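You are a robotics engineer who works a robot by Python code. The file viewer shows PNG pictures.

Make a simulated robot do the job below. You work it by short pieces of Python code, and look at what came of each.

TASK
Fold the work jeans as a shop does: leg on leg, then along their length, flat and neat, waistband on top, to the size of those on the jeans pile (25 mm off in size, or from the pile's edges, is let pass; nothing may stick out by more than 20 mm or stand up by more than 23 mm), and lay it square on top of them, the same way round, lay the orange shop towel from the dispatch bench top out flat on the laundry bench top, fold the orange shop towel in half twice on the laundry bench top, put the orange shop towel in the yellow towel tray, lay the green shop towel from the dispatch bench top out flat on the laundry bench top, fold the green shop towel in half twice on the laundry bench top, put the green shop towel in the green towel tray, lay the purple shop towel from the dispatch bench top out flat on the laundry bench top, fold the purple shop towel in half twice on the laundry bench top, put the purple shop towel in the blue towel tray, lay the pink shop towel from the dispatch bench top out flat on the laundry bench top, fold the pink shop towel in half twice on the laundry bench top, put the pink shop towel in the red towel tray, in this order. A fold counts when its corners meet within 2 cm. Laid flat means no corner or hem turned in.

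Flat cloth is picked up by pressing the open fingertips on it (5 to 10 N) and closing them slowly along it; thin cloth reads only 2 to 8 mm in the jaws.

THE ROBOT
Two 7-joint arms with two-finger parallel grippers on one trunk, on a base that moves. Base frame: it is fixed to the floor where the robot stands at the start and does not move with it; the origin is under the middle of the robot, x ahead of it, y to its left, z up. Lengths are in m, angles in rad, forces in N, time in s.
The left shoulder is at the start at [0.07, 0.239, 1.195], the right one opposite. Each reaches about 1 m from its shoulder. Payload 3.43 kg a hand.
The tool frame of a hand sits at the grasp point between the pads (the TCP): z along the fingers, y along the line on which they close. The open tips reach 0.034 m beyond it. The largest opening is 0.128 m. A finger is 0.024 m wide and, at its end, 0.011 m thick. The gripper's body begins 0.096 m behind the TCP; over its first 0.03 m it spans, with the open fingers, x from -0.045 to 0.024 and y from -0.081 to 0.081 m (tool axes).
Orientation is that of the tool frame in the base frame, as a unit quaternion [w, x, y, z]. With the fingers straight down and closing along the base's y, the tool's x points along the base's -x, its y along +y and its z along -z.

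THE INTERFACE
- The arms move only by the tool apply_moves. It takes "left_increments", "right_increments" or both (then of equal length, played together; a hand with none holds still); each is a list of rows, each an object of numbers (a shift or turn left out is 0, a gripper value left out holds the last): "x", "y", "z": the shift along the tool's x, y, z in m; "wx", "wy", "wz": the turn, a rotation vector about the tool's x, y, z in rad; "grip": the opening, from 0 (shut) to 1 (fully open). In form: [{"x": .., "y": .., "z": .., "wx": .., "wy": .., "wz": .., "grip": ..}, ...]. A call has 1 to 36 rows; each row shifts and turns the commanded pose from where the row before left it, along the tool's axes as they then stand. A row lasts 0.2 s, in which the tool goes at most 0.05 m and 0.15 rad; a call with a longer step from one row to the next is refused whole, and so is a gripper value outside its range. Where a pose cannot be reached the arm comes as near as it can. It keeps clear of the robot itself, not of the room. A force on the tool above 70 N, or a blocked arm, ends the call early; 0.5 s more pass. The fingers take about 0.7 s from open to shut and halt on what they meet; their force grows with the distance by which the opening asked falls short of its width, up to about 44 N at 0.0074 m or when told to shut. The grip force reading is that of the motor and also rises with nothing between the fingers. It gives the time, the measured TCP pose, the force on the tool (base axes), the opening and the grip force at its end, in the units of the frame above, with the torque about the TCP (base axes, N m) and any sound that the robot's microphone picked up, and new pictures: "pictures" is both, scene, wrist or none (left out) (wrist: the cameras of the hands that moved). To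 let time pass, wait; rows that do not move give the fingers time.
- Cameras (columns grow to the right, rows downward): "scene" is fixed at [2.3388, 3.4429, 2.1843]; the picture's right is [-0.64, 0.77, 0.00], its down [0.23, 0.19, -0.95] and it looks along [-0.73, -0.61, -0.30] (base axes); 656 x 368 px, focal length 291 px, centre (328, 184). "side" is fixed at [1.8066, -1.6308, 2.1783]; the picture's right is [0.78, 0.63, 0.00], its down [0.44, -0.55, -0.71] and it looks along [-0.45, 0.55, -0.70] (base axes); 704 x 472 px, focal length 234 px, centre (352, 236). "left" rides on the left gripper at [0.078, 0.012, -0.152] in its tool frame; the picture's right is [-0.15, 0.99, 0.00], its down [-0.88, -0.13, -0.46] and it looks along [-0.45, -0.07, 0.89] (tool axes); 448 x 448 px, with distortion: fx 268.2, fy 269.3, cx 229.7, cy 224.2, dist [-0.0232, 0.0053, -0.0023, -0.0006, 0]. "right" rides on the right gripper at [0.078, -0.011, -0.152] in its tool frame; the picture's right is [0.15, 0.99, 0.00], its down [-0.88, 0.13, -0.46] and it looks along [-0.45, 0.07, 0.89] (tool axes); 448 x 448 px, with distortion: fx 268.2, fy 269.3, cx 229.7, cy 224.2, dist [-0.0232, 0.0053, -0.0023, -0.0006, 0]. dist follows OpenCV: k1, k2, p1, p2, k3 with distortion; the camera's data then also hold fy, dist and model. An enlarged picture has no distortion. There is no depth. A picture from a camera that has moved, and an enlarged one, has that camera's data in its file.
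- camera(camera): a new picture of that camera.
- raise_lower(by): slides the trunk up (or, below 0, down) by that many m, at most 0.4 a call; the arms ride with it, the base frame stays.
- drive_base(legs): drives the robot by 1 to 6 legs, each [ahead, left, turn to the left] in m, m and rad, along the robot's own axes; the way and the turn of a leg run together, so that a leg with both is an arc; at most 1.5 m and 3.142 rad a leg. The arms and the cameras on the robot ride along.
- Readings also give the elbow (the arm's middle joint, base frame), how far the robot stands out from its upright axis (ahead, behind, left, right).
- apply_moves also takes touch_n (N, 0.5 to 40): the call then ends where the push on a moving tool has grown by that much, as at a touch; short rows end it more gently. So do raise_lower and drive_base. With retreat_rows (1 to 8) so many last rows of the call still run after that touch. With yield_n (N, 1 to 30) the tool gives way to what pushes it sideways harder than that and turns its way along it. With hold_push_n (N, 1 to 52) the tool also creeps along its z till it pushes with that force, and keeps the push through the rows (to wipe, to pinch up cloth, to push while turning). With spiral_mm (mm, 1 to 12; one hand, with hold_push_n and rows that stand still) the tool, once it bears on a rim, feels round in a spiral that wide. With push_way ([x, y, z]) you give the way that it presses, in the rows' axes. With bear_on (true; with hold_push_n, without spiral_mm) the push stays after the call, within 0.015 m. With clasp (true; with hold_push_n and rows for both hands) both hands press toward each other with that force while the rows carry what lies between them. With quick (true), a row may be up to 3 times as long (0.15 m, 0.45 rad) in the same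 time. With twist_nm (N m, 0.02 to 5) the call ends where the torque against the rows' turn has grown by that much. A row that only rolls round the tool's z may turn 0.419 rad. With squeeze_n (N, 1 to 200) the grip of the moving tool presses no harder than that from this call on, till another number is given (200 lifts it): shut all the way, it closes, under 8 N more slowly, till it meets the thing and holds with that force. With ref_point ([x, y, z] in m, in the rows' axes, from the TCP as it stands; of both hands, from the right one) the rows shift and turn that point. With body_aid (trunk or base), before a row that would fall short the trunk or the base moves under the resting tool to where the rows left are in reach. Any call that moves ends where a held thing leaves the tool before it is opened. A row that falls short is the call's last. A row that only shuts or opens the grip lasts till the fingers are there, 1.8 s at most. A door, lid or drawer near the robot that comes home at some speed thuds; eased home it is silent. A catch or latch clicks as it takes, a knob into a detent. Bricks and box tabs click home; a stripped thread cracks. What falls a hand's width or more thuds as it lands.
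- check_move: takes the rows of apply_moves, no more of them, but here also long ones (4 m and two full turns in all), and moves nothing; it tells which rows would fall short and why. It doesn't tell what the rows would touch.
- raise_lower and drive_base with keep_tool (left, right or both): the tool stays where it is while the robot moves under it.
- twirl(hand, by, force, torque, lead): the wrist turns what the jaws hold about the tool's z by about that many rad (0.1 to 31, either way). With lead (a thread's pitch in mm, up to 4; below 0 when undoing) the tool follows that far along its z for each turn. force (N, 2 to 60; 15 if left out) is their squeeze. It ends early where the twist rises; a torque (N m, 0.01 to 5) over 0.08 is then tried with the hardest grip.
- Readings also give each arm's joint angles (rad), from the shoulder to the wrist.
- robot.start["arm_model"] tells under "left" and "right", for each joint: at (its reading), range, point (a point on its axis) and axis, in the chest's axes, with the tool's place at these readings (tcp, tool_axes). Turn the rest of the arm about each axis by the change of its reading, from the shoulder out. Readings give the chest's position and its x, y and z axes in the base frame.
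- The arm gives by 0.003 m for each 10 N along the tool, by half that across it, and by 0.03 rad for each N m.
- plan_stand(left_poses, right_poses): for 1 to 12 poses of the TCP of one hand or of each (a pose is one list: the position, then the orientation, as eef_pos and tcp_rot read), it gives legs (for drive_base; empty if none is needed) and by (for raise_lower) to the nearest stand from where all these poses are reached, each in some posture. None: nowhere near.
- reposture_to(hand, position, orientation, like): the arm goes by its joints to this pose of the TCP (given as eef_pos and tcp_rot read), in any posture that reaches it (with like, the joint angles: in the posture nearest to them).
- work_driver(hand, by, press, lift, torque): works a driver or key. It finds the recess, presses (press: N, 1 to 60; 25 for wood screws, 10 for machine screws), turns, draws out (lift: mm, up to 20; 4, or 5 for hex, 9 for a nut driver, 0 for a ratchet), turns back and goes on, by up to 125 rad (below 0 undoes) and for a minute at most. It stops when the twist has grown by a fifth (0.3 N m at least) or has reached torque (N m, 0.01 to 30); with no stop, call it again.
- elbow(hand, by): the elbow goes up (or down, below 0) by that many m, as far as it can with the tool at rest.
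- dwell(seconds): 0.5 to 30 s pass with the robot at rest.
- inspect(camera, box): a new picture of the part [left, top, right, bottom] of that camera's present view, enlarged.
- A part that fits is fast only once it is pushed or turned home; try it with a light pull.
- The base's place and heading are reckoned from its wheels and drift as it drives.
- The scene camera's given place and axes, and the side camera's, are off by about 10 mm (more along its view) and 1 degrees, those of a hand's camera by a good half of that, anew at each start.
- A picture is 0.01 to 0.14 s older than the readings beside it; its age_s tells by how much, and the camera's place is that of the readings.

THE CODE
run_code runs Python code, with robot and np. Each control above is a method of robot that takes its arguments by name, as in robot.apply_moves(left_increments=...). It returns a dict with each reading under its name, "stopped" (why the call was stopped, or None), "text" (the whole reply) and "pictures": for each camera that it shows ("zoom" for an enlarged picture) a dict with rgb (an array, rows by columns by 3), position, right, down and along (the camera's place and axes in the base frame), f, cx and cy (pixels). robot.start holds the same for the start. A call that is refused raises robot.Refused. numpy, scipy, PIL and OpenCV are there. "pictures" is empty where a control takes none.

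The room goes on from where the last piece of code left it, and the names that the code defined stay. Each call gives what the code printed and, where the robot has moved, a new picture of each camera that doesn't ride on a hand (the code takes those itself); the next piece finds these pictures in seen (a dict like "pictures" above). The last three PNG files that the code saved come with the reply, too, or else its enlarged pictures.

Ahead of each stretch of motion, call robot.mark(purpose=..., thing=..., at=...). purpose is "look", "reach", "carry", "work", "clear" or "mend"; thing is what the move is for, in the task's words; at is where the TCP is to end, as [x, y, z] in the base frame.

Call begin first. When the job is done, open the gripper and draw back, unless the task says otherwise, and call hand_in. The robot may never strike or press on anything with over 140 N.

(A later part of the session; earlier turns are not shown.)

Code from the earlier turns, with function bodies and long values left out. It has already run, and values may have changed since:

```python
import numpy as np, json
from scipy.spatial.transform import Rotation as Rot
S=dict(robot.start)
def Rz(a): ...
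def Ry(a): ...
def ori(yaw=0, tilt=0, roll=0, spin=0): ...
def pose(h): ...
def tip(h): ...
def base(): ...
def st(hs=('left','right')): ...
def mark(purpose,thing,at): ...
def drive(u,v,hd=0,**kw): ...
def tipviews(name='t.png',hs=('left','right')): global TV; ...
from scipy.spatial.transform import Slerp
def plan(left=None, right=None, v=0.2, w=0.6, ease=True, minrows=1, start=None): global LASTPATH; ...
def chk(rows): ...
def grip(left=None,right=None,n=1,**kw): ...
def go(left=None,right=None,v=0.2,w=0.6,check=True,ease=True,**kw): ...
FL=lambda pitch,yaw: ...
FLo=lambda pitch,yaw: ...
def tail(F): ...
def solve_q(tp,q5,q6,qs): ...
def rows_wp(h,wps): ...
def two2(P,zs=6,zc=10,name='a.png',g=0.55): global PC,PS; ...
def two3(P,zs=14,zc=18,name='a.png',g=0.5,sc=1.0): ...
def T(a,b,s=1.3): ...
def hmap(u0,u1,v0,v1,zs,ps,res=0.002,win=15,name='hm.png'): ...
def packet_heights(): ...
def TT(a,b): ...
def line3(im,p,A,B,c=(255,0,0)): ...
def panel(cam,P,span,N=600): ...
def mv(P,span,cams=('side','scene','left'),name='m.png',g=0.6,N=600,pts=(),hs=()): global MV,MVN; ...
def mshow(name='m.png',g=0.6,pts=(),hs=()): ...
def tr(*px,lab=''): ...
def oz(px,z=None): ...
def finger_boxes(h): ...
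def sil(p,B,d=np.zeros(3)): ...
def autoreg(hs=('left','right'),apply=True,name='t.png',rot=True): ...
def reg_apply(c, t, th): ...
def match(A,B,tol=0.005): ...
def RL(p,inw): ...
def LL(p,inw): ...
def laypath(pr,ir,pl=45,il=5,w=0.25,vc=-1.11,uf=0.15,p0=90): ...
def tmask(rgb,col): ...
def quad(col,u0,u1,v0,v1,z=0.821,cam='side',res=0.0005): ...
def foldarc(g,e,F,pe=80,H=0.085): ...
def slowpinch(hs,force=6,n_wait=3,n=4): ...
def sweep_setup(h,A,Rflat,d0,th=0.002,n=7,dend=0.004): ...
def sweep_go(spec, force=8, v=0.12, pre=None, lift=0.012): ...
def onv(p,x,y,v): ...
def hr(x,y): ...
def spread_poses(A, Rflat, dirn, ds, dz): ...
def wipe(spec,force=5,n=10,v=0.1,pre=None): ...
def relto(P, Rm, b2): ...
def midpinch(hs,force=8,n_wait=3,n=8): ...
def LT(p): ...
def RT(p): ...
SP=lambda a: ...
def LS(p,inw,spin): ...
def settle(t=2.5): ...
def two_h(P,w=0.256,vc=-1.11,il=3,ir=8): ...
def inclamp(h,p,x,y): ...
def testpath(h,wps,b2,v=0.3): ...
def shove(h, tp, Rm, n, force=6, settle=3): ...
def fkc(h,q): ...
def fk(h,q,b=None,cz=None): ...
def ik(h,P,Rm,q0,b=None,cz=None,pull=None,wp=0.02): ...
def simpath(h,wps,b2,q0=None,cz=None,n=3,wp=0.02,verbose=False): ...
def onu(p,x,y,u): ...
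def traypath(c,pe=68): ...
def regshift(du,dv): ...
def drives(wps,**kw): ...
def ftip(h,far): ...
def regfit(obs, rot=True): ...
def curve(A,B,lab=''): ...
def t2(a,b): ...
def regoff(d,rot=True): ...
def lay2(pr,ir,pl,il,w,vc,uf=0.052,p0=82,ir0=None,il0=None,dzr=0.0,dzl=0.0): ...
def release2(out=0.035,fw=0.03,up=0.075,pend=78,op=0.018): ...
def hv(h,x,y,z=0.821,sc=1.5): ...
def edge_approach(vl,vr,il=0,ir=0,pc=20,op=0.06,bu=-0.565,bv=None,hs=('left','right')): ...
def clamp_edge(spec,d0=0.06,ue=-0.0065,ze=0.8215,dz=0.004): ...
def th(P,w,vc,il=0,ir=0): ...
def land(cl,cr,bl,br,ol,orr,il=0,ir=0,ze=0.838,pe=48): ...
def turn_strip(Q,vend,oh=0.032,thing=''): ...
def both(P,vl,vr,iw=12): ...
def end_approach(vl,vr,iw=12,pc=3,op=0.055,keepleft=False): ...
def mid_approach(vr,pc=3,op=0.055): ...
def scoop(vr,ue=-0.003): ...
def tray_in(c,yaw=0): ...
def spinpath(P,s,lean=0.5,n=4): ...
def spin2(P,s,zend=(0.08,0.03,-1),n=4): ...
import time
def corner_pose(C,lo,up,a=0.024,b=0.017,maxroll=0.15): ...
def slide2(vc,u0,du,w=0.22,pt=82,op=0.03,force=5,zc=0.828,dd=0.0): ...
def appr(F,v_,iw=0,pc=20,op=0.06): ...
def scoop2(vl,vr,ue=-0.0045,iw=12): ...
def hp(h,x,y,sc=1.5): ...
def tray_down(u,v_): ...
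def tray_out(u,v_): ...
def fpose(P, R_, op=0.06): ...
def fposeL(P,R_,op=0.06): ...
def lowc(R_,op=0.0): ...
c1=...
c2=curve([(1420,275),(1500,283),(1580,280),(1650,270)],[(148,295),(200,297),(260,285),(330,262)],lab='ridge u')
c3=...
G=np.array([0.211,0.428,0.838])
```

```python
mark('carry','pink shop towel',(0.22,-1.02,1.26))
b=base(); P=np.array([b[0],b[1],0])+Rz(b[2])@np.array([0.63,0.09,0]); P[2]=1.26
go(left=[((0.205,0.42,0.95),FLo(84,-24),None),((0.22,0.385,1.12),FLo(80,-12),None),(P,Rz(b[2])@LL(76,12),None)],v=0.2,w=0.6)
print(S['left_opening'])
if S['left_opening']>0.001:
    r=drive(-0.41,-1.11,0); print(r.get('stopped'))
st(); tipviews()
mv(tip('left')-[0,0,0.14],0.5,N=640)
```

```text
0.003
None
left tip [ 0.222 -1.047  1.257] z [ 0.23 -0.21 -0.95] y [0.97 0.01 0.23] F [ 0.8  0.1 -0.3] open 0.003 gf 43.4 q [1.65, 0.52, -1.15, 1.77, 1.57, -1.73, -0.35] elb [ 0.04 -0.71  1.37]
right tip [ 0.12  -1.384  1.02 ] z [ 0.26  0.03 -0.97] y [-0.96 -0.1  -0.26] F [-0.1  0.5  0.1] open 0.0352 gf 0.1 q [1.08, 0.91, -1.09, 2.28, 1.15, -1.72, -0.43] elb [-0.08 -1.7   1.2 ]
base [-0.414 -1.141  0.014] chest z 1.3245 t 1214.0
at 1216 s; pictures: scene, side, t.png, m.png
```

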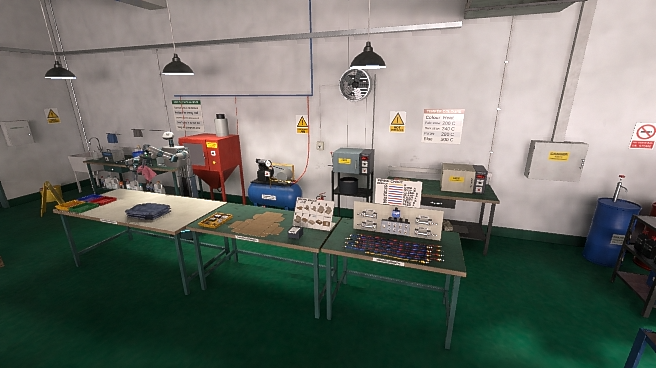

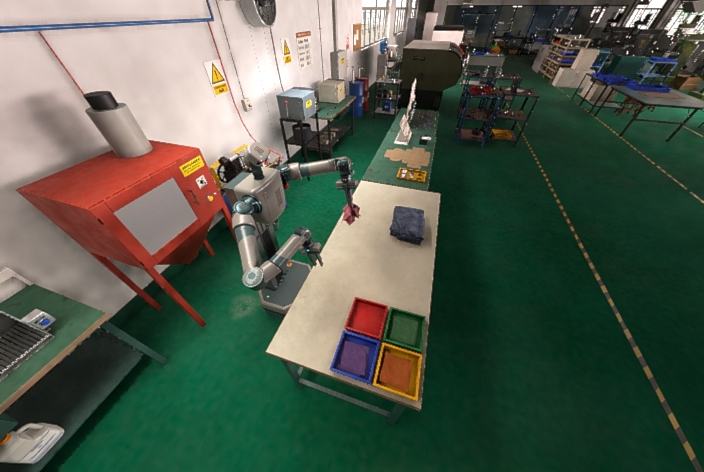

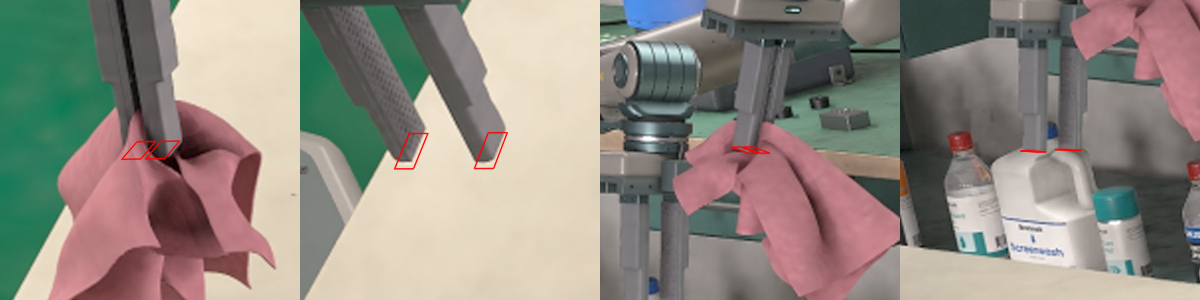

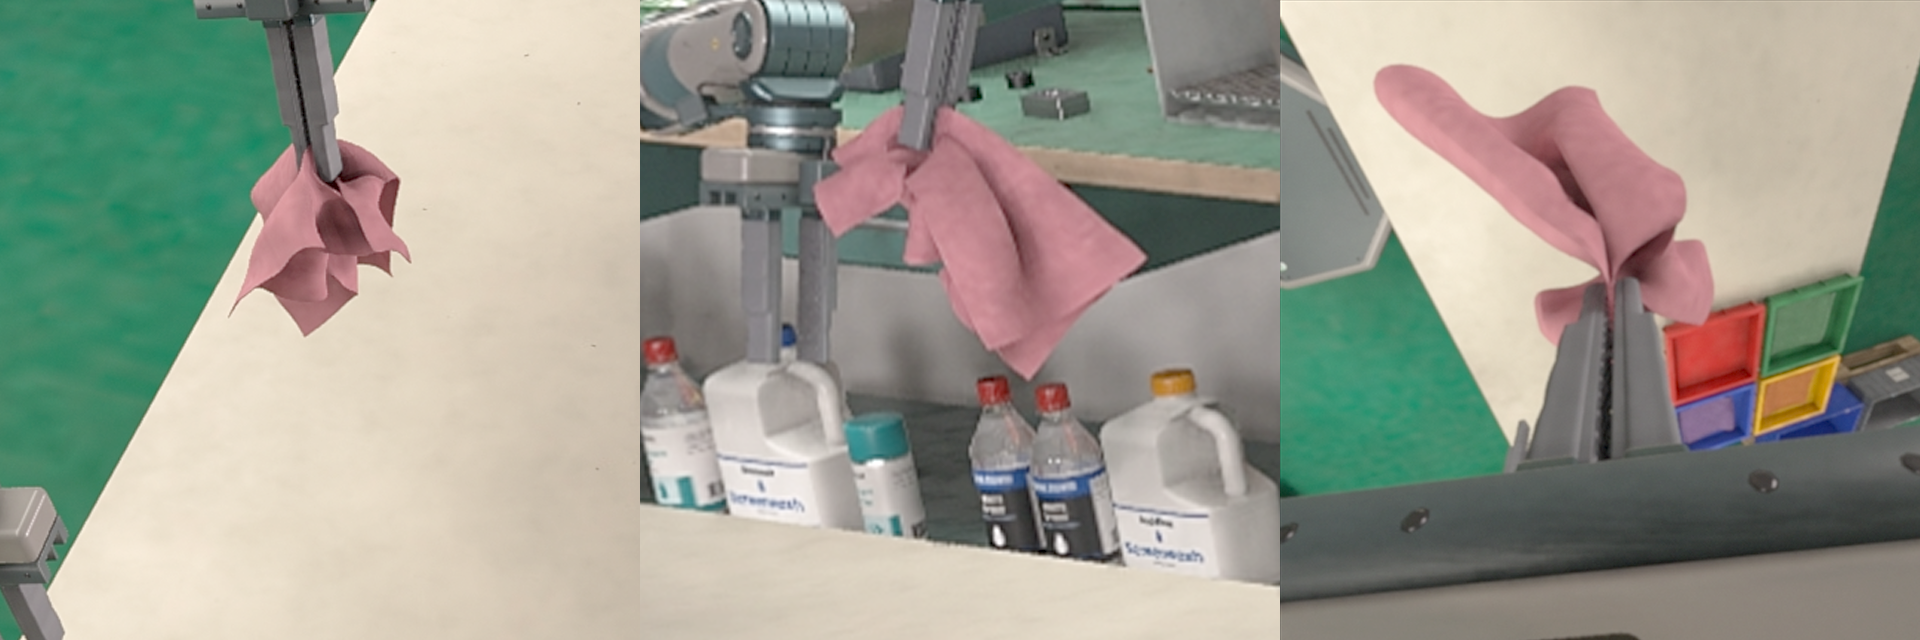

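```python
regoff({('side','right'):(0,-3),('scene','left'):(-1,0),('scene','right'):(0,0)})
mv(tip('left')-[0,-0.01,0.08],0.32,cams=('side','scene'),N=900)
```

```text
reg [ 0.001   0.0044 -0.0058] res [ 0.4  0.9  0.2  0.4  1.2  0.  -0.6]
at 1216 s; pictures: m.png
```

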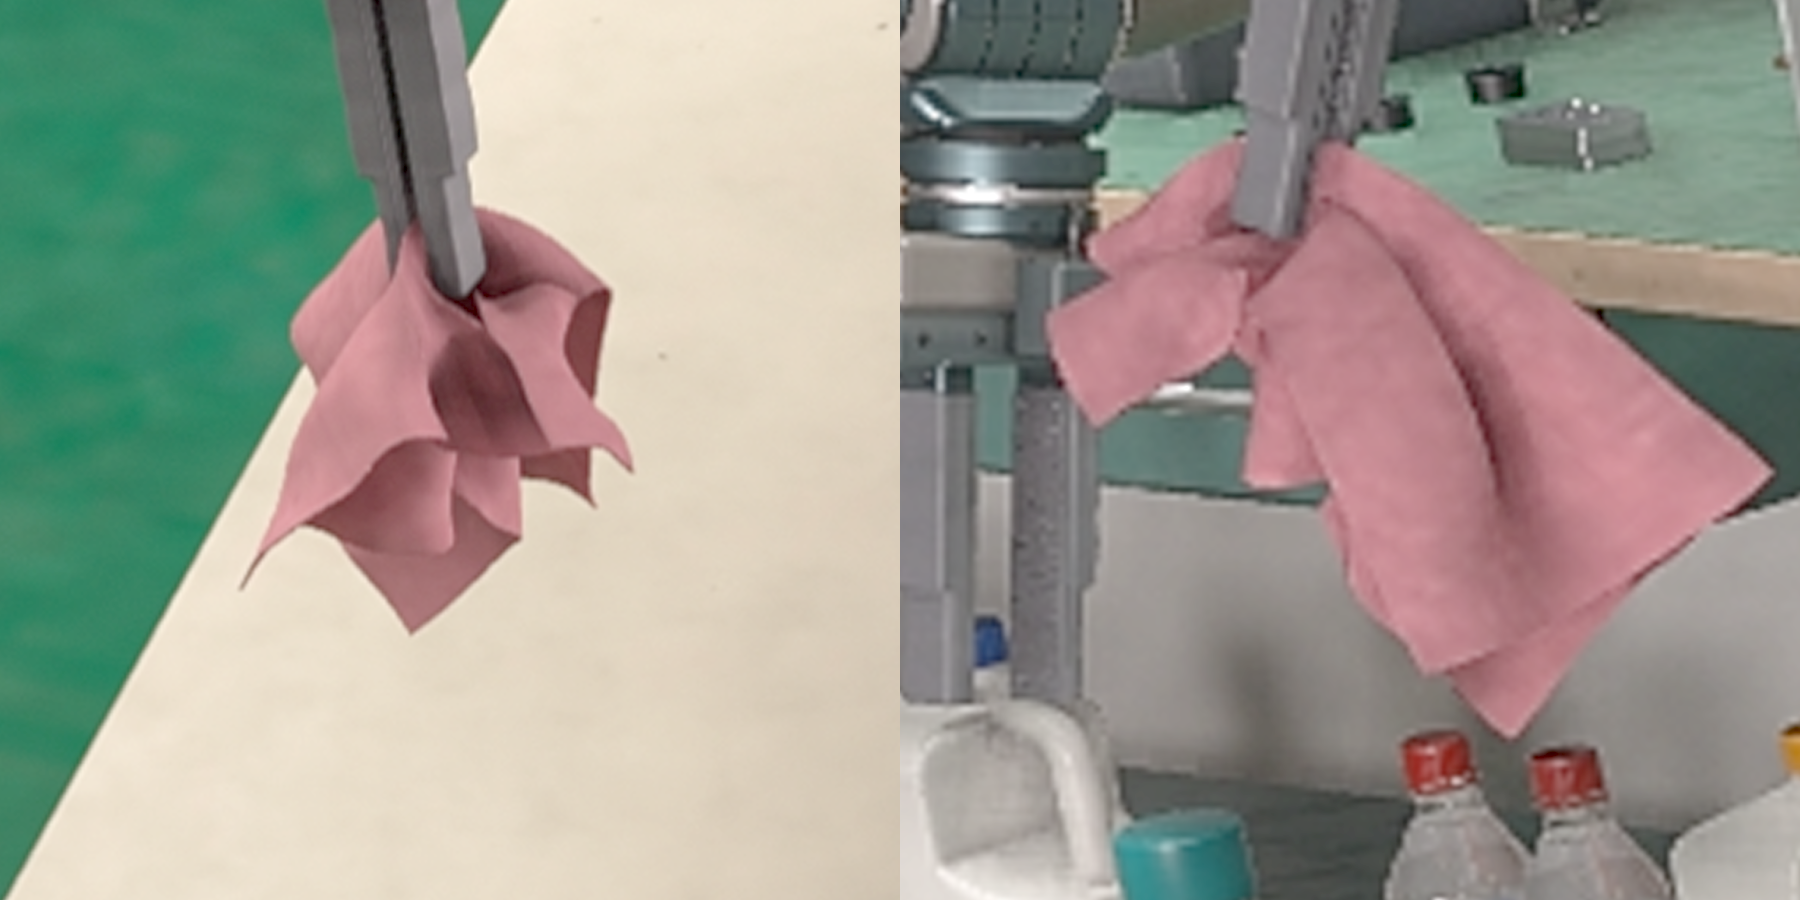

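```python
match(dict(a=(240,590),b=(412,634),c=(595,506),d=(633,473),e=(520,538),f=(610,292),g=(292,330)),dict(A=(1512,738),B=(1432,674),C=(1097,428),D=(1775,472),E=(1247,485),F=(1087,255),G=(1048,320),H=(1325,515),I=(1350,580)),tol=0.006)
tipviews()
```

```text
a F [ 0.197 -1.182  1.228] 0.0028 d to L 0.141 R 0.299
b A [ 0.201 -1.015  1.065] 0.0003 d to L 0.196 R 0.379
b B [ 0.209 -1.039  1.088] 0.0006 d to L 0.170 R 0.362
b C [ 0.241 -1.136  1.18 ] 0.0015 d to L 0.119 R 0.318
b I [ 0.216 -1.067  1.119] 0.0055 d to L 0.140 R 0.345
c A [ 0.253 -0.948  1.087] 0.0009 d to L 0.198 R 0.459
c B [ 0.26  -0.973  1.11 ] 0.0 d to L 0.168 R 0.442
c C [ 0.288 -1.074  1.198] 0.0009 d to L 0.091 R 0.394
c I [ 0.265 -1.002  1.139] 0.0048 d to L 0.132 R 0.424
d A [ 0.265 -0.933  1.093] 0.0021 d to L 0.204 R 0.478
d B [ 0.271 -0.958  1.115] 0.0011 d to L 0.174 R 0.461
d C [ 0.297 -1.059  1.203] 0.0001 d to L 0.092 R 0.412
d I [ 0.276 -0.987  1.145] 0.0037 d to L 0.137 R 0.443
e A [ 0.232 -0.971  1.081] 0.0039 d to L 0.191 R 0.431
e B [ 0.239 -0.996  1.104] 0.0029 d to L 0.162 R 0.413
e C [ 0.269 -1.095  1.193] 0.0017 d to L 0.092 R 0.367
e E [ 0.253 -1.057  1.166] 0.005 d to L 0.096 R 0.381
e I [ 0.245 -1.025  1.134] 0.002 d to L 0.127 R 0.396
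f F [ 0.288 -1.052  1.268] 0.0053 d to L 0.066 R 0.446
g D [ 0.132 -0.951  1.148] 0.0025 d to L 0.172 R 0.451
at 1216 s; pictures: t.png
```

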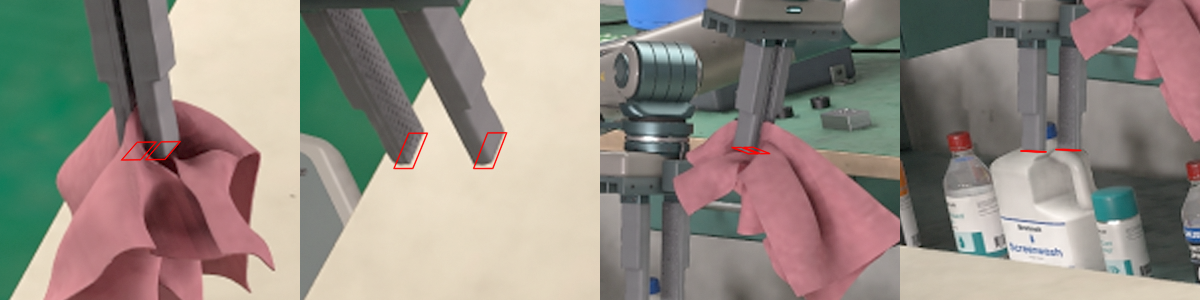

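```python
mark('reach','pink shop towel',(0.2,-1.02,1.08))
go(right=[((0.15,-1.30,1.03),ori(74,55),0.035),((0.185,-1.20,1.06),ori(70,100),0.035)],v=0.16,w=0.65); st()
mv((0.21,-1.02,1.12),0.26,cams=('side','scene','right'),N=640)
```

```text
left tip [ 0.222 -1.045  1.257] z [ 0.23 -0.21 -0.95] y [0.97 0.01 0.23] F [ 0.9 -0.6  0.1] open 0.003 gf 43.7 q [1.65, 0.52, -1.15, 1.77, 1.57, -1.73, -0.35] elb [ 0.04 -0.71  1.37]
right tip [ 0.184 -1.2    1.058] z [0.34 0.93 0.17] y [-0.94  0.34 -0.  ] F [ 1.  -0.3 -0.6] open 0.0352 gf 0.0 q [0.26, 0.56, -0.43, 1.79, 2.23, -0.72, -1.48] elb [-0.21 -1.59  0.98]
base [-0.413 -1.137  0.008] chest z 1.3237 t 1219.4
at 1220 s; pictures: scene, side, m.png
```

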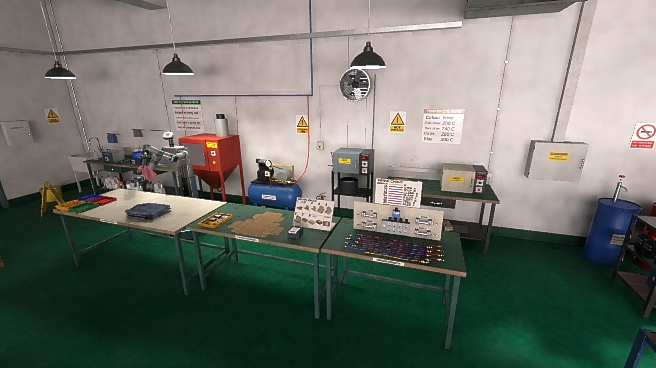

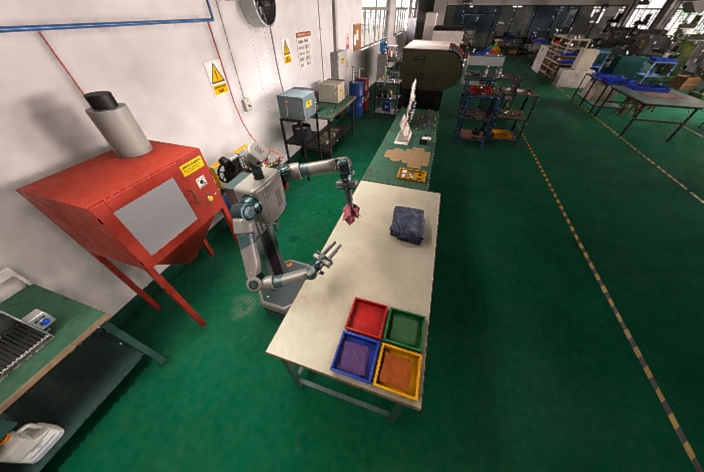

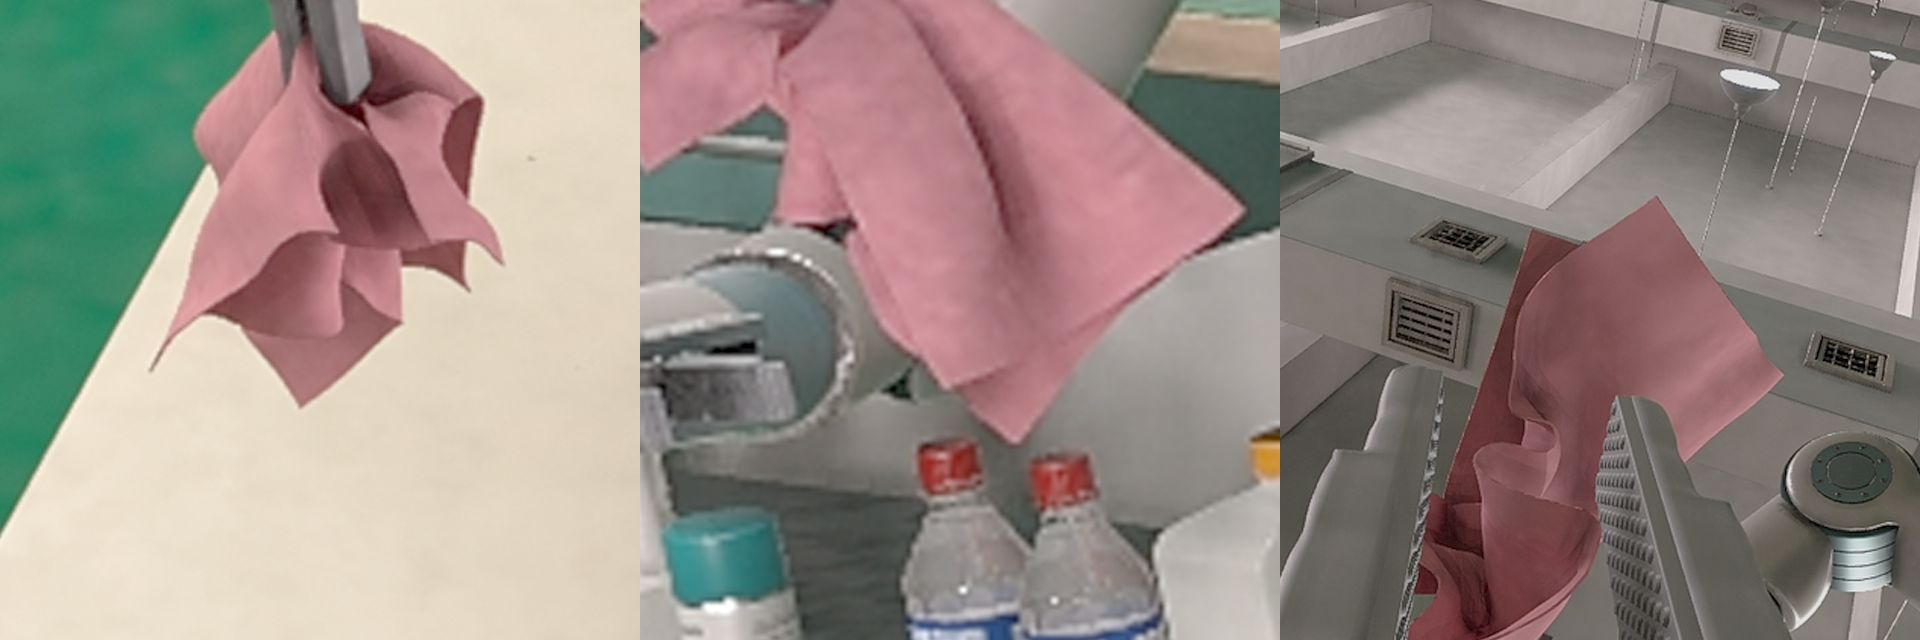

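```python
C=tr((300,407),(1017,444),(1657,197),lab='corner')
C2=tr((300,407),(1657,197),lab='corner side+hand')
h1=curve([(285,388),(265,362),(247,338)],[(1657,197),(1700,255),(1740,316),(1783,377)],lab='hem1')
h2=curve([(325,387),(355,362),(380,342),(402,322)],[(1657,197),(1620,222),(1585,245),(1545,275),(1522,305),(1513,350),(1510,400)],lab='hem2')
D=tr((1247,209),(1783,377),lab='D')
for nm,h in (('h1',h1),('h2',h2)):
    for X in h: d=X-C2; print(nm,np.round(d/np.linalg.norm(d),2),round(np.linalg.norm(d),3))
mshow(pts=[C]+list(h1)+list(h2))
```

```text
corner [ 0.2   -1.016  1.066] [0.0006, 0.0015, 0.0012]
corner side+hand [ 0.2   -1.016  1.067] [0.0002, 0.0002]
hem1 (285, 388) [1673.  218.] [ 0.193 -1.014  1.074] 0.0
hem1 (265, 362) [1693.  246.] [ 0.183 -1.011  1.083] 0.0
hem1 (247, 338) [1710.  270.] [ 0.174 -1.008  1.091] 0.0001
hem2 (325, 387) [1511.  378.] [ 0.228 -1.069  1.13 ] 0.0
hem2 (355, 362) [1595.  238.] [ 0.222 -1.009  1.092] 0.0
hem2 (380, 342) [1566.  259.] [ 0.232 -1.008  1.104] 0.0
hem2 (402, 322) [1543.  278.] [ 0.241 -1.006  1.116] 0.0
D [ 0.133 -0.947  1.153] [0.0021, 0.0021]
h1 [-0.72  0.21  0.67] 0.01
h1 [-0.71  0.22  0.67] 0.024
h1 [-0.7   0.22  0.67] 0.036
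h2 [ 0.33 -0.61  0.73] 0.087
h2 [0.64 0.21 0.74] 0.034
h2 [0.64 0.16 0.75] 0.05
h2 [0.63 0.15 0.76] 0.065
at 1220 s; pictures: m.png
```

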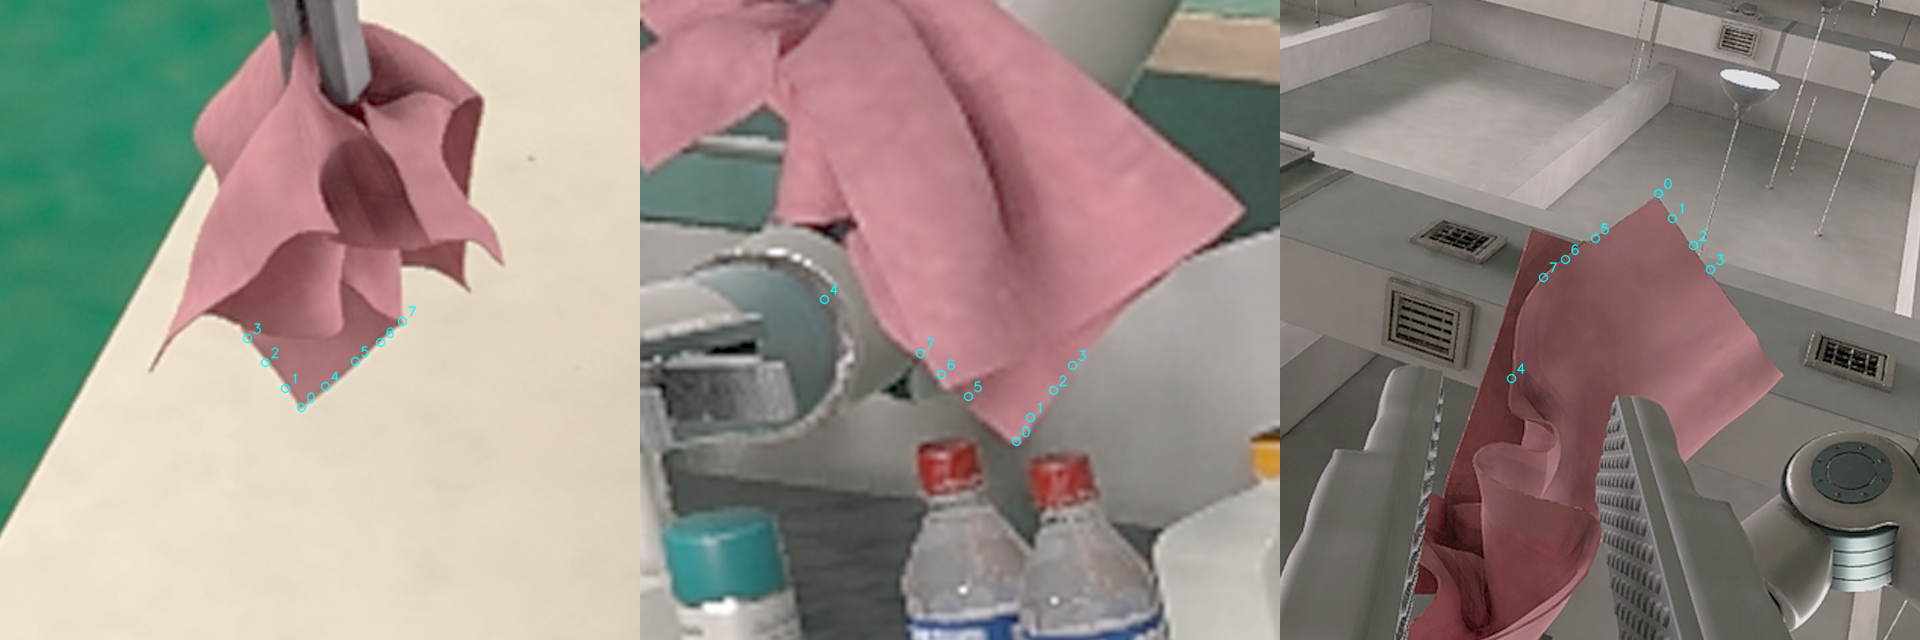

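```python
Rh=pose('left')[1]; th0=tip('left')
d1=np.array([-0.71,0.22,0.67]); d2=np.array([0.64,0.18,0.745])
for s,P in ((45,(0.25,-1.04,1.32)),(55,(0.25,-1.04,1.32)),(65,(0.25,-1.04,1.32)),(55,(0.25,-1.04,1.36)),(70,(0.25,-1.04,1.36))):
    Z=Rz(np.radians(s)); Cn=np.array(P)+Z@(C2-th0)
    G,R_=corner_pose(Cn,Z@d2,Z@d1,a=0.022,b=0.018)
    o,q=simpath('right',[(G-0.09*R_[:,2],R_),(G,R_)],base(),n=6)
    ol,ql=simpath('left',[(w[0],w[1]) for w in spinpath(P,s,lean=1)],base())
    print(s,P,np.round(G,3),'R',o,np.round(q,2),'elbow',np.round(fk('right',q,base(),None)[2],2),'wrist',np.round(G-0.30*R_[:,2],2),'L',ol,np.round(ql,2))
    print('   ',chk(plan(left=spinpath(P,s,lean=1),right=[(tip('right')+(G-0.09*R_[:,2]-tip('right'))*f,Slerp([0,1],Rot.from_matrix(np.array([pose('right')[1],R_])))(f).as_matrix(),None) for f in (0.25,0.5,0.75,1)]+[(G,R_,None)]))['text'][:200])
```

```text
45 (0.25, -1.04, 1.32) [ 0.208 -1.03   1.157] R [0.21, 0.18] [ 0.25 -0.23 -0.21  1.44  2.34 -0.96 -2.48] elbow [-0.21 -1.27  0.93] wrist [ 0.11 -1.2   0.93] L [0.57, 0.54, 0.51, 0.47] [ 2.12  0.41 -1.72  1.59  1.78 -1.53  0.35]
    every row is in reach
55 (0.25, -1.04, 1.32) [ 0.207 -1.037  1.157] R [0.26, 0.22] [ 0.32 -0.18 -0.2   1.38  2.35 -1.08 -2.33] elbow [-0.18 -1.29  0.94] wrist [ 0.14 -1.23  0.93] L [0.57, 0.54, 0.5, 0.45] [ 2.14  0.38 -1.75  1.56  1.79 -1.56  0.52]
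    every row is in reach
65 (0.25, -1.04, 1.32) [ 0.208 -1.045  1.157] R [0.29, 0.25] [ 0.39 -0.15 -0.19  1.28  2.36 -1.22 -2.2 ] elbow [-0.15 -1.3   0.95] wrist [ 0.18 -1.24  0.93] L [0.57, 0.53, 0.48, 0.42] [ 2.16  0.34 -1.78  1.53  1.81 -1.59  0.68]
    every row is in reach
55 (0.25, -1.04, 1.36) [ 0.207 -1.037  1.197] R [0.27, 0.23] [ 0.33 -0.17 -0.23  1.48  2.33 -0.98 -2.26] elbow [-0.17 -1.29  0.94] wrist [ 0.14 -1.23  0.97] L [0.56, 0.52, 0.47, 0.41] [ 2.2   0.36 -1.75  1.49  1.84 -1.6   0.46]
    every row is in reach
70 (0.25, -1.04, 1.36) [ 0.208 -1.048  1.197] R [0.31, 0.27] [ 0.44 -0.13 -0.21  1.32  2.37 -1.2  -2.08] elbow [-0.13 -1.31  0.96] wrist [ 0.19 -1.25  0.97] L [0.56, 0.51, 0.44, 0.37] [ 2.22  0.3  -1.8   1.43  1.87 -1.64  0.69]
    every row is in reach
at 1220 s; pictures: scene, side
```

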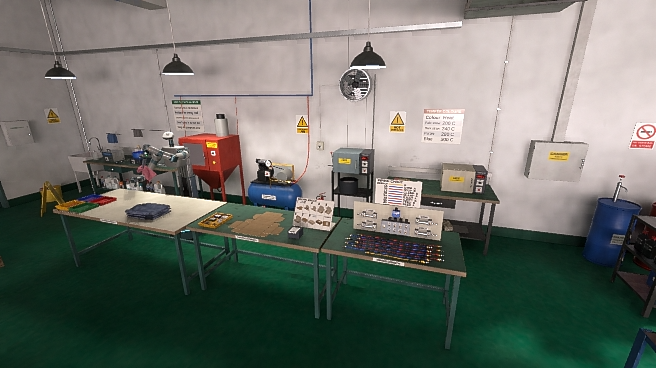

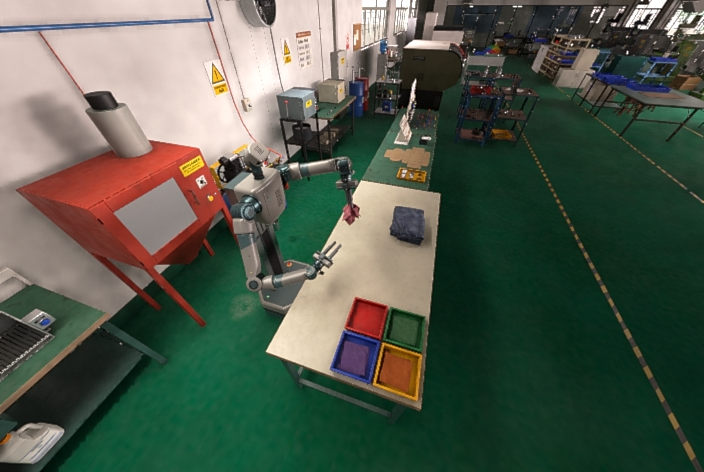

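```python
s=60; P=(0.25,-1.04,1.38)
Z=Rz(np.radians(s)); Cn=np.array(P)+Z@(C2-th0)
G,R_=corner_pose(Cn,Z@d2,Z@d1,a=0.022,b=0.018)
R_=R_@Ry(np.radians(4))
print(np.round(G,3),np.round(R_,2))
t0=tip('right'); sl=Slerp([0,1],Rot.from_matrix(np.array([pose('right')[1],R_]))); Gp=G-0.085*R_[:,2]
WR=[(t0+(Gp-t0)*np.array([f,f**2,f]),sl(f).as_matrix(),None) for f in (0.25,0.5,0.75,1)]
mark('reach','pink shop towel',G)
go(left=spinpath(P,s,lean=1),right=WR,v=0.14,w=0.5); st()
time.sleep(1.0)
mv(Cn+[0,0,0.02],0.2,cams=('side','scene','right'),N=640,pts=[Cn])
```

```text
[ 0.207 -1.041  1.217] [[ 0.55 -0.81  0.2 ]
 [ 0.51  0.52  0.68]
 [-0.66 -0.27  0.7 ]]
left tip [ 0.251 -1.039  1.38 ] z [ 0.3   0.1  -0.95] y [0.48 0.85 0.24] F [0.4 0.2 0.7] open 0.0026 gf 44.1 q [2.13, 0.34, -1.57, 1.44, 1.75, -1.77, 0.55] elb [ 0.01 -0.78  1.55]
right tip [ 0.189 -1.098  1.159] z [0.2  0.68 0.7 ] y [-0.81  0.52 -0.27] F [-0.5 -0.3  0.6] open 0.0352 gf 0.1 q [0.27, -0.01, -0.23, 1.55, 2.39, -1.02, -2.16] elb [-0.19 -1.36  0.92]
base [-0.413 -1.137  0.008] chest z 1.3234 t 1223.4
at 1224 s; pictures: scene, side, m.png
```

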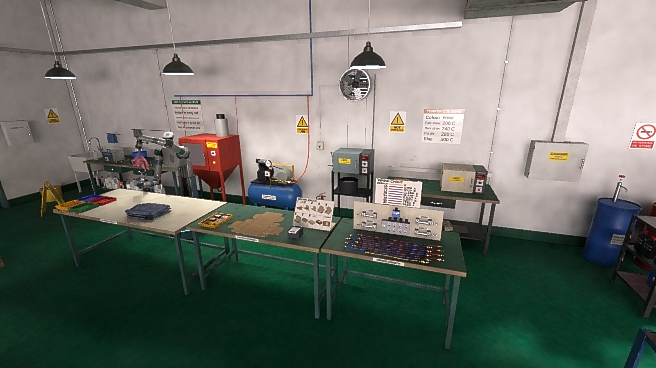

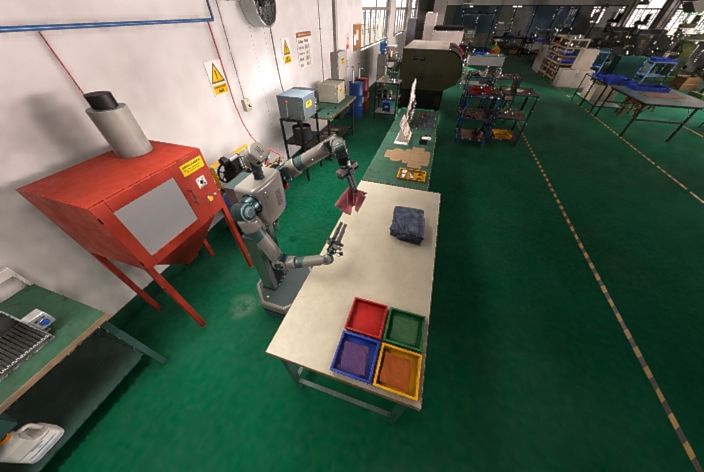

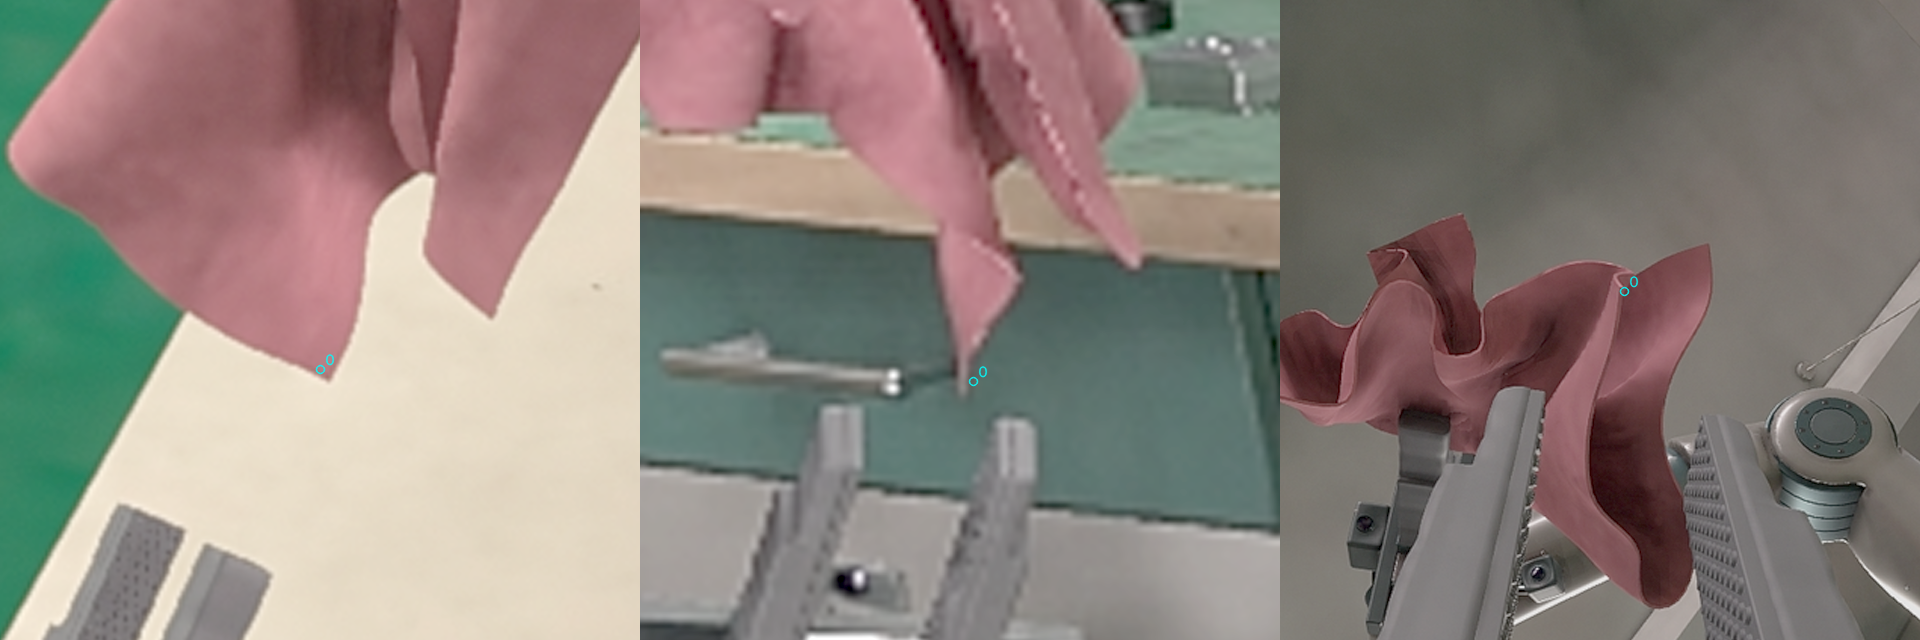

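```python
C=tr((330,381),(963,395),(1615,276),lab='corner'); C2=tr((330,381),(1615,276),lab='s+h')
h1=curve([(290,365),(250,348),(210,327),(170,303)],[(1615,277),(1618,300),(1610,340),(1596,390),(1588,440),(1590,490)],lab='h1')
h2=curve([(342,350),(355,310),(364,270)],[(963,395),(972,345),(1000,308),(1021,277)],lab='h2')
for nm,h in (('h1',h1),('h2',h2)):
    for X in h: d=X-C2; print(nm,np.round(pose('right')[1].T@d,3))
print(np.round(pose('right')[1].T@(C2-tip('right')),3))
```

```text
corner [ 0.218 -1.046  1.186] [0.0007, 0.0004, 0.0009]
s+h [ 0.218 -1.046  1.187] [0.0008, 0.0008]
h1 (290, 365) [1610.  340.] [ 0.207 -1.055  1.198] 0.0
h1 (250, 348) [1594.  400.] [ 0.198 -1.066  1.211] 0.0
h1 (210, 327) [1588.  452.] [ 0.188 -1.075  1.223] 0.0001
h1 (170, 303) [1590.  490.] [ 0.178 -1.079  1.233] 0.0008
h2 (342, 350) [967. 371.] [ 0.219 -1.04   1.195] 0.0
h2 (355, 310) [975. 342.] [ 0.221 -1.032  1.205] 0.0
h2 (364, 270) [993. 318.] [ 0.221 -1.022  1.214] 0.0001
h1 [-0.018  0.001 -0.001]
h1 [-0.037 -0.001 -0.001]
h1 [-0.055 -0.    -0.   ]
h1 [-0.07   0.003  0.002]
h2 [-0.001  0.     0.01 ]
h2 [-0.003 -0.     0.023]
h2 [-0.004  0.003  0.036]
[ 0.024 -0.004  0.06 ]
at 1224 s; pictures: none, as the robot has not moved
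```

```python
R_=pose('right')[1]; G=C2+0.023*R_[:,2]-0.018*R_[:,0]
go(right=[(G-0.04*R_[:,2],R_,None),(G,R_,None)],v=0.09)
grip(right=0.0); st()
mv(G,0.2,cams=('side','scene','right'),N=640)
```

```text
left tip [ 0.251 -1.04   1.38 ] z [ 0.3   0.1  -0.95] y [0.48 0.85 0.24] F [ 0.5 -0.9 -0.4] open 0.0026 gf 44.0 q [2.13, 0.34, -1.57, 1.45, 1.75, -1.76, 0.55] elb [ 0.01 -0.78  1.54]
right tip [ 0.216 -1.038  1.213] z [0.2  0.69 0.7 ] y [-0.81  0.52 -0.27] F [-0.1  0.  -0.3] open 0.0018 gf 43.8 q [0.38, -0.09, -0.3, 1.54, 2.33, -0.89, -2.13] elb [-0.15 -1.33  0.94]
base [-0.413 -1.137  0.008] chest z 1.3258 t 1226.2
at 1227 s; pictures: scene, side, m.png
```

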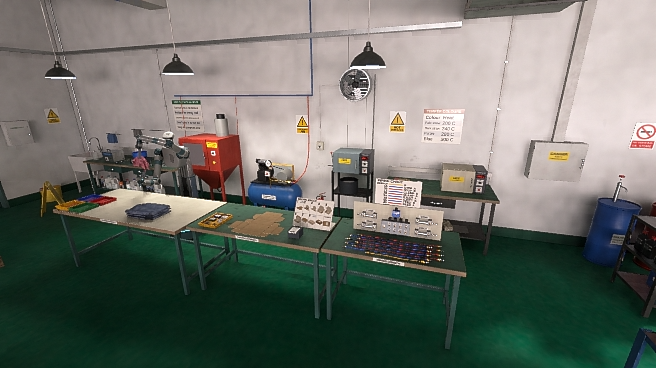

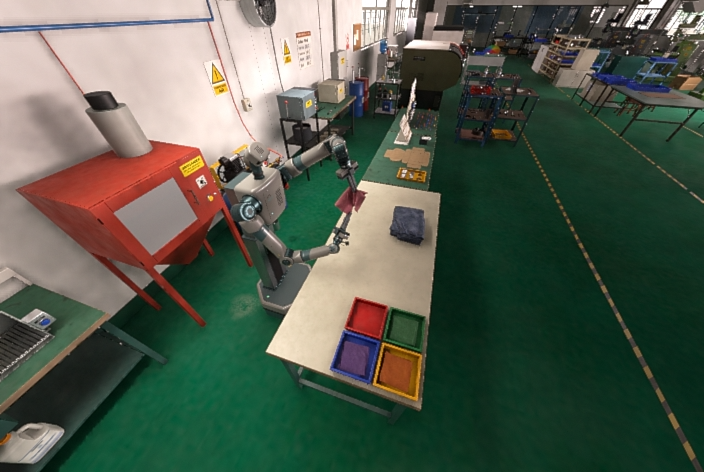

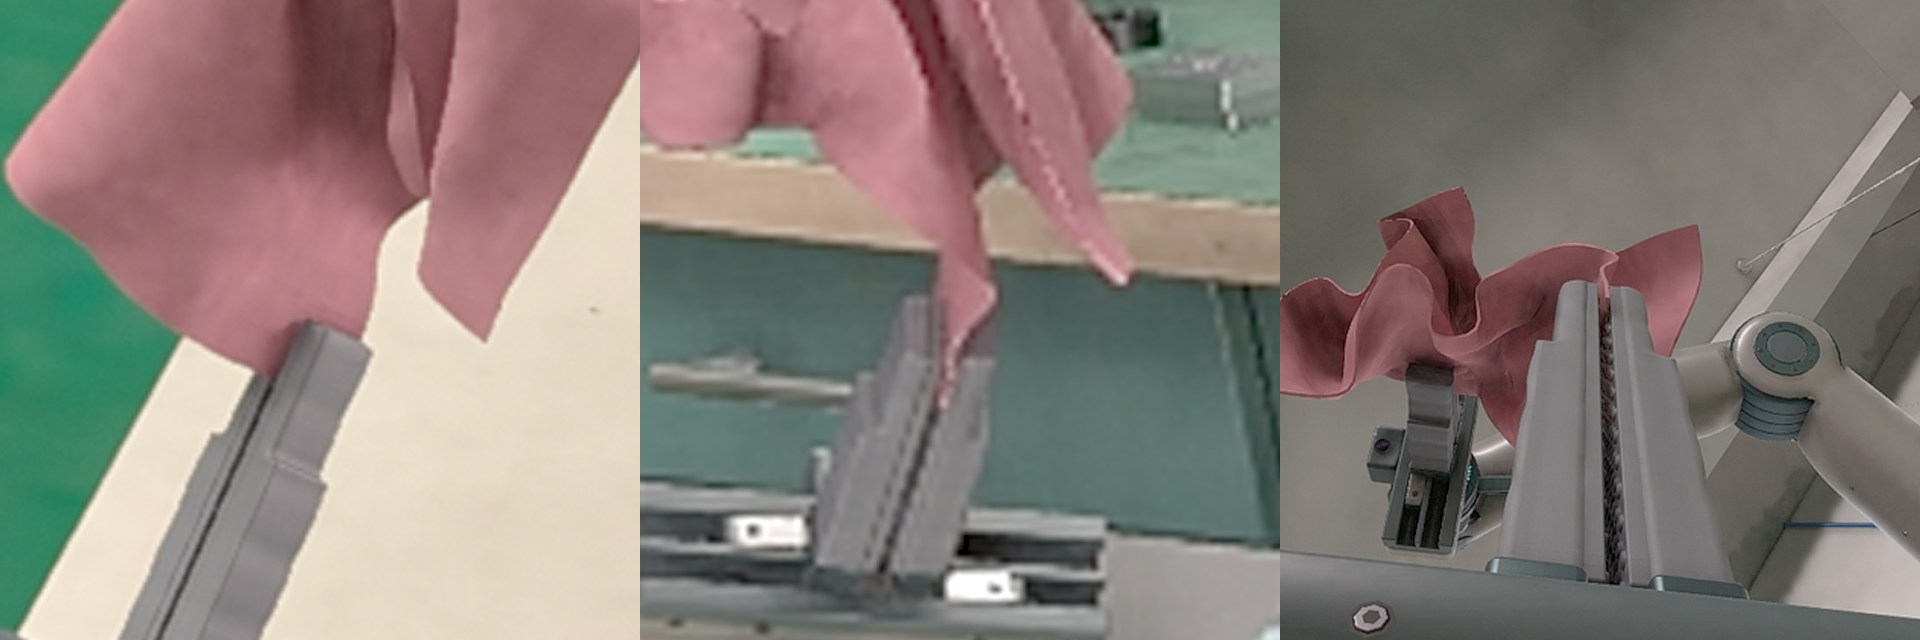

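```python
mark('work','pink shop towel',(0.22,-1.17,1.265))
Rl=pose('left')[1]; sl=Slerp([0,1],Rot.from_matrix(np.array([Rl,LL(76,12)])))
WR=[((0.22,-1.095,1.225),ori(72,108),None),((0.225,-1.145,1.245),ori(80,62),None),((0.22,-1.17,1.265),RL(75,15),None)]
WL=[((0.245,-1.025,1.335),sl(0.3).as_matrix(),None),((0.225,-1.03,1.255),sl(0.7).as_matrix(),None),((0.205,-1.055,1.17),LL(76,12),None)]
for a,b_ in zip(WR,WL): print(round(np.linalg.norm(np.array(a[0])-np.array(b_[0])),3))
go(left=WL,right=WR,v=0.12,w=0.6); st()
mark('clear','pink shop towel',(0.19,-0.93,1.17))
go(left=[((0.205,-1.053,1.175),LL(76,12),0.045),((0.20,-1.0,1.19),LL(76,18),0.045),((0.19,-0.93,1.17),LL(74,28),0.03)],v=0.12)
time.sleep(2.0); st()
mv(tip('right')-[0,0,0.18],0.5,cams=('side','scene','left'),N=640)
```

```text
0.133
0.115
0.15
left tip [ 0.205 -1.057  1.171] z [ 0.24 -0.21 -0.95] y [0.97 0.   0.24] F [ 0.6 -1.4  1.5] open 0.0026 gf 44.1 q [1.76, 0.59, -1.53, 1.92, 1.57, -1.38, -0.25] elb [ 0.02 -0.68  1.4 ]
right tip [ 0.219 -1.173  1.267] z [ 0.25  0.26 -0.93] y [-0.97  0.   -0.26] F [ 0.1  0.6 -1.6] open 0.0018 gf 44.1 q [1.87, 0.51, -1.46, 1.78, 1.7, -1.43, -0.29] elb [ 0.03 -1.56  1.45]
base [-0.413 -1.137  0.008] chest z 1.3269 t 1231.2
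left tip [ 0.19  -0.929  1.167] z [ 0.25 -0.47 -0.85] y [0.96 0.01 0.27] F [-0.8  0.2  0. ] open 0.0296 gf 0.1 q [1.62, 1.02, -1.43, 2.0, 1.73, -1.18, -0.66] elb [-0.09 -0.55  1.34]
right tip [ 0.219 -1.172  1.267] z [ 0.25  0.26 -0.93] y [-0.97  0.   -0.26] F [-0.1 -0.1 -0.5] open 0.0018 gf 43.9 q [1.89, 0.51, -1.48, 1.77, 1.72, -1.42, -0.3] elb [ 0.03 -1.56  1.45]
base [-0.413 -1.137  0.008] chest z 1.3236 t 1234.5
at 1237 s; pictures: scene, side, m.png
```

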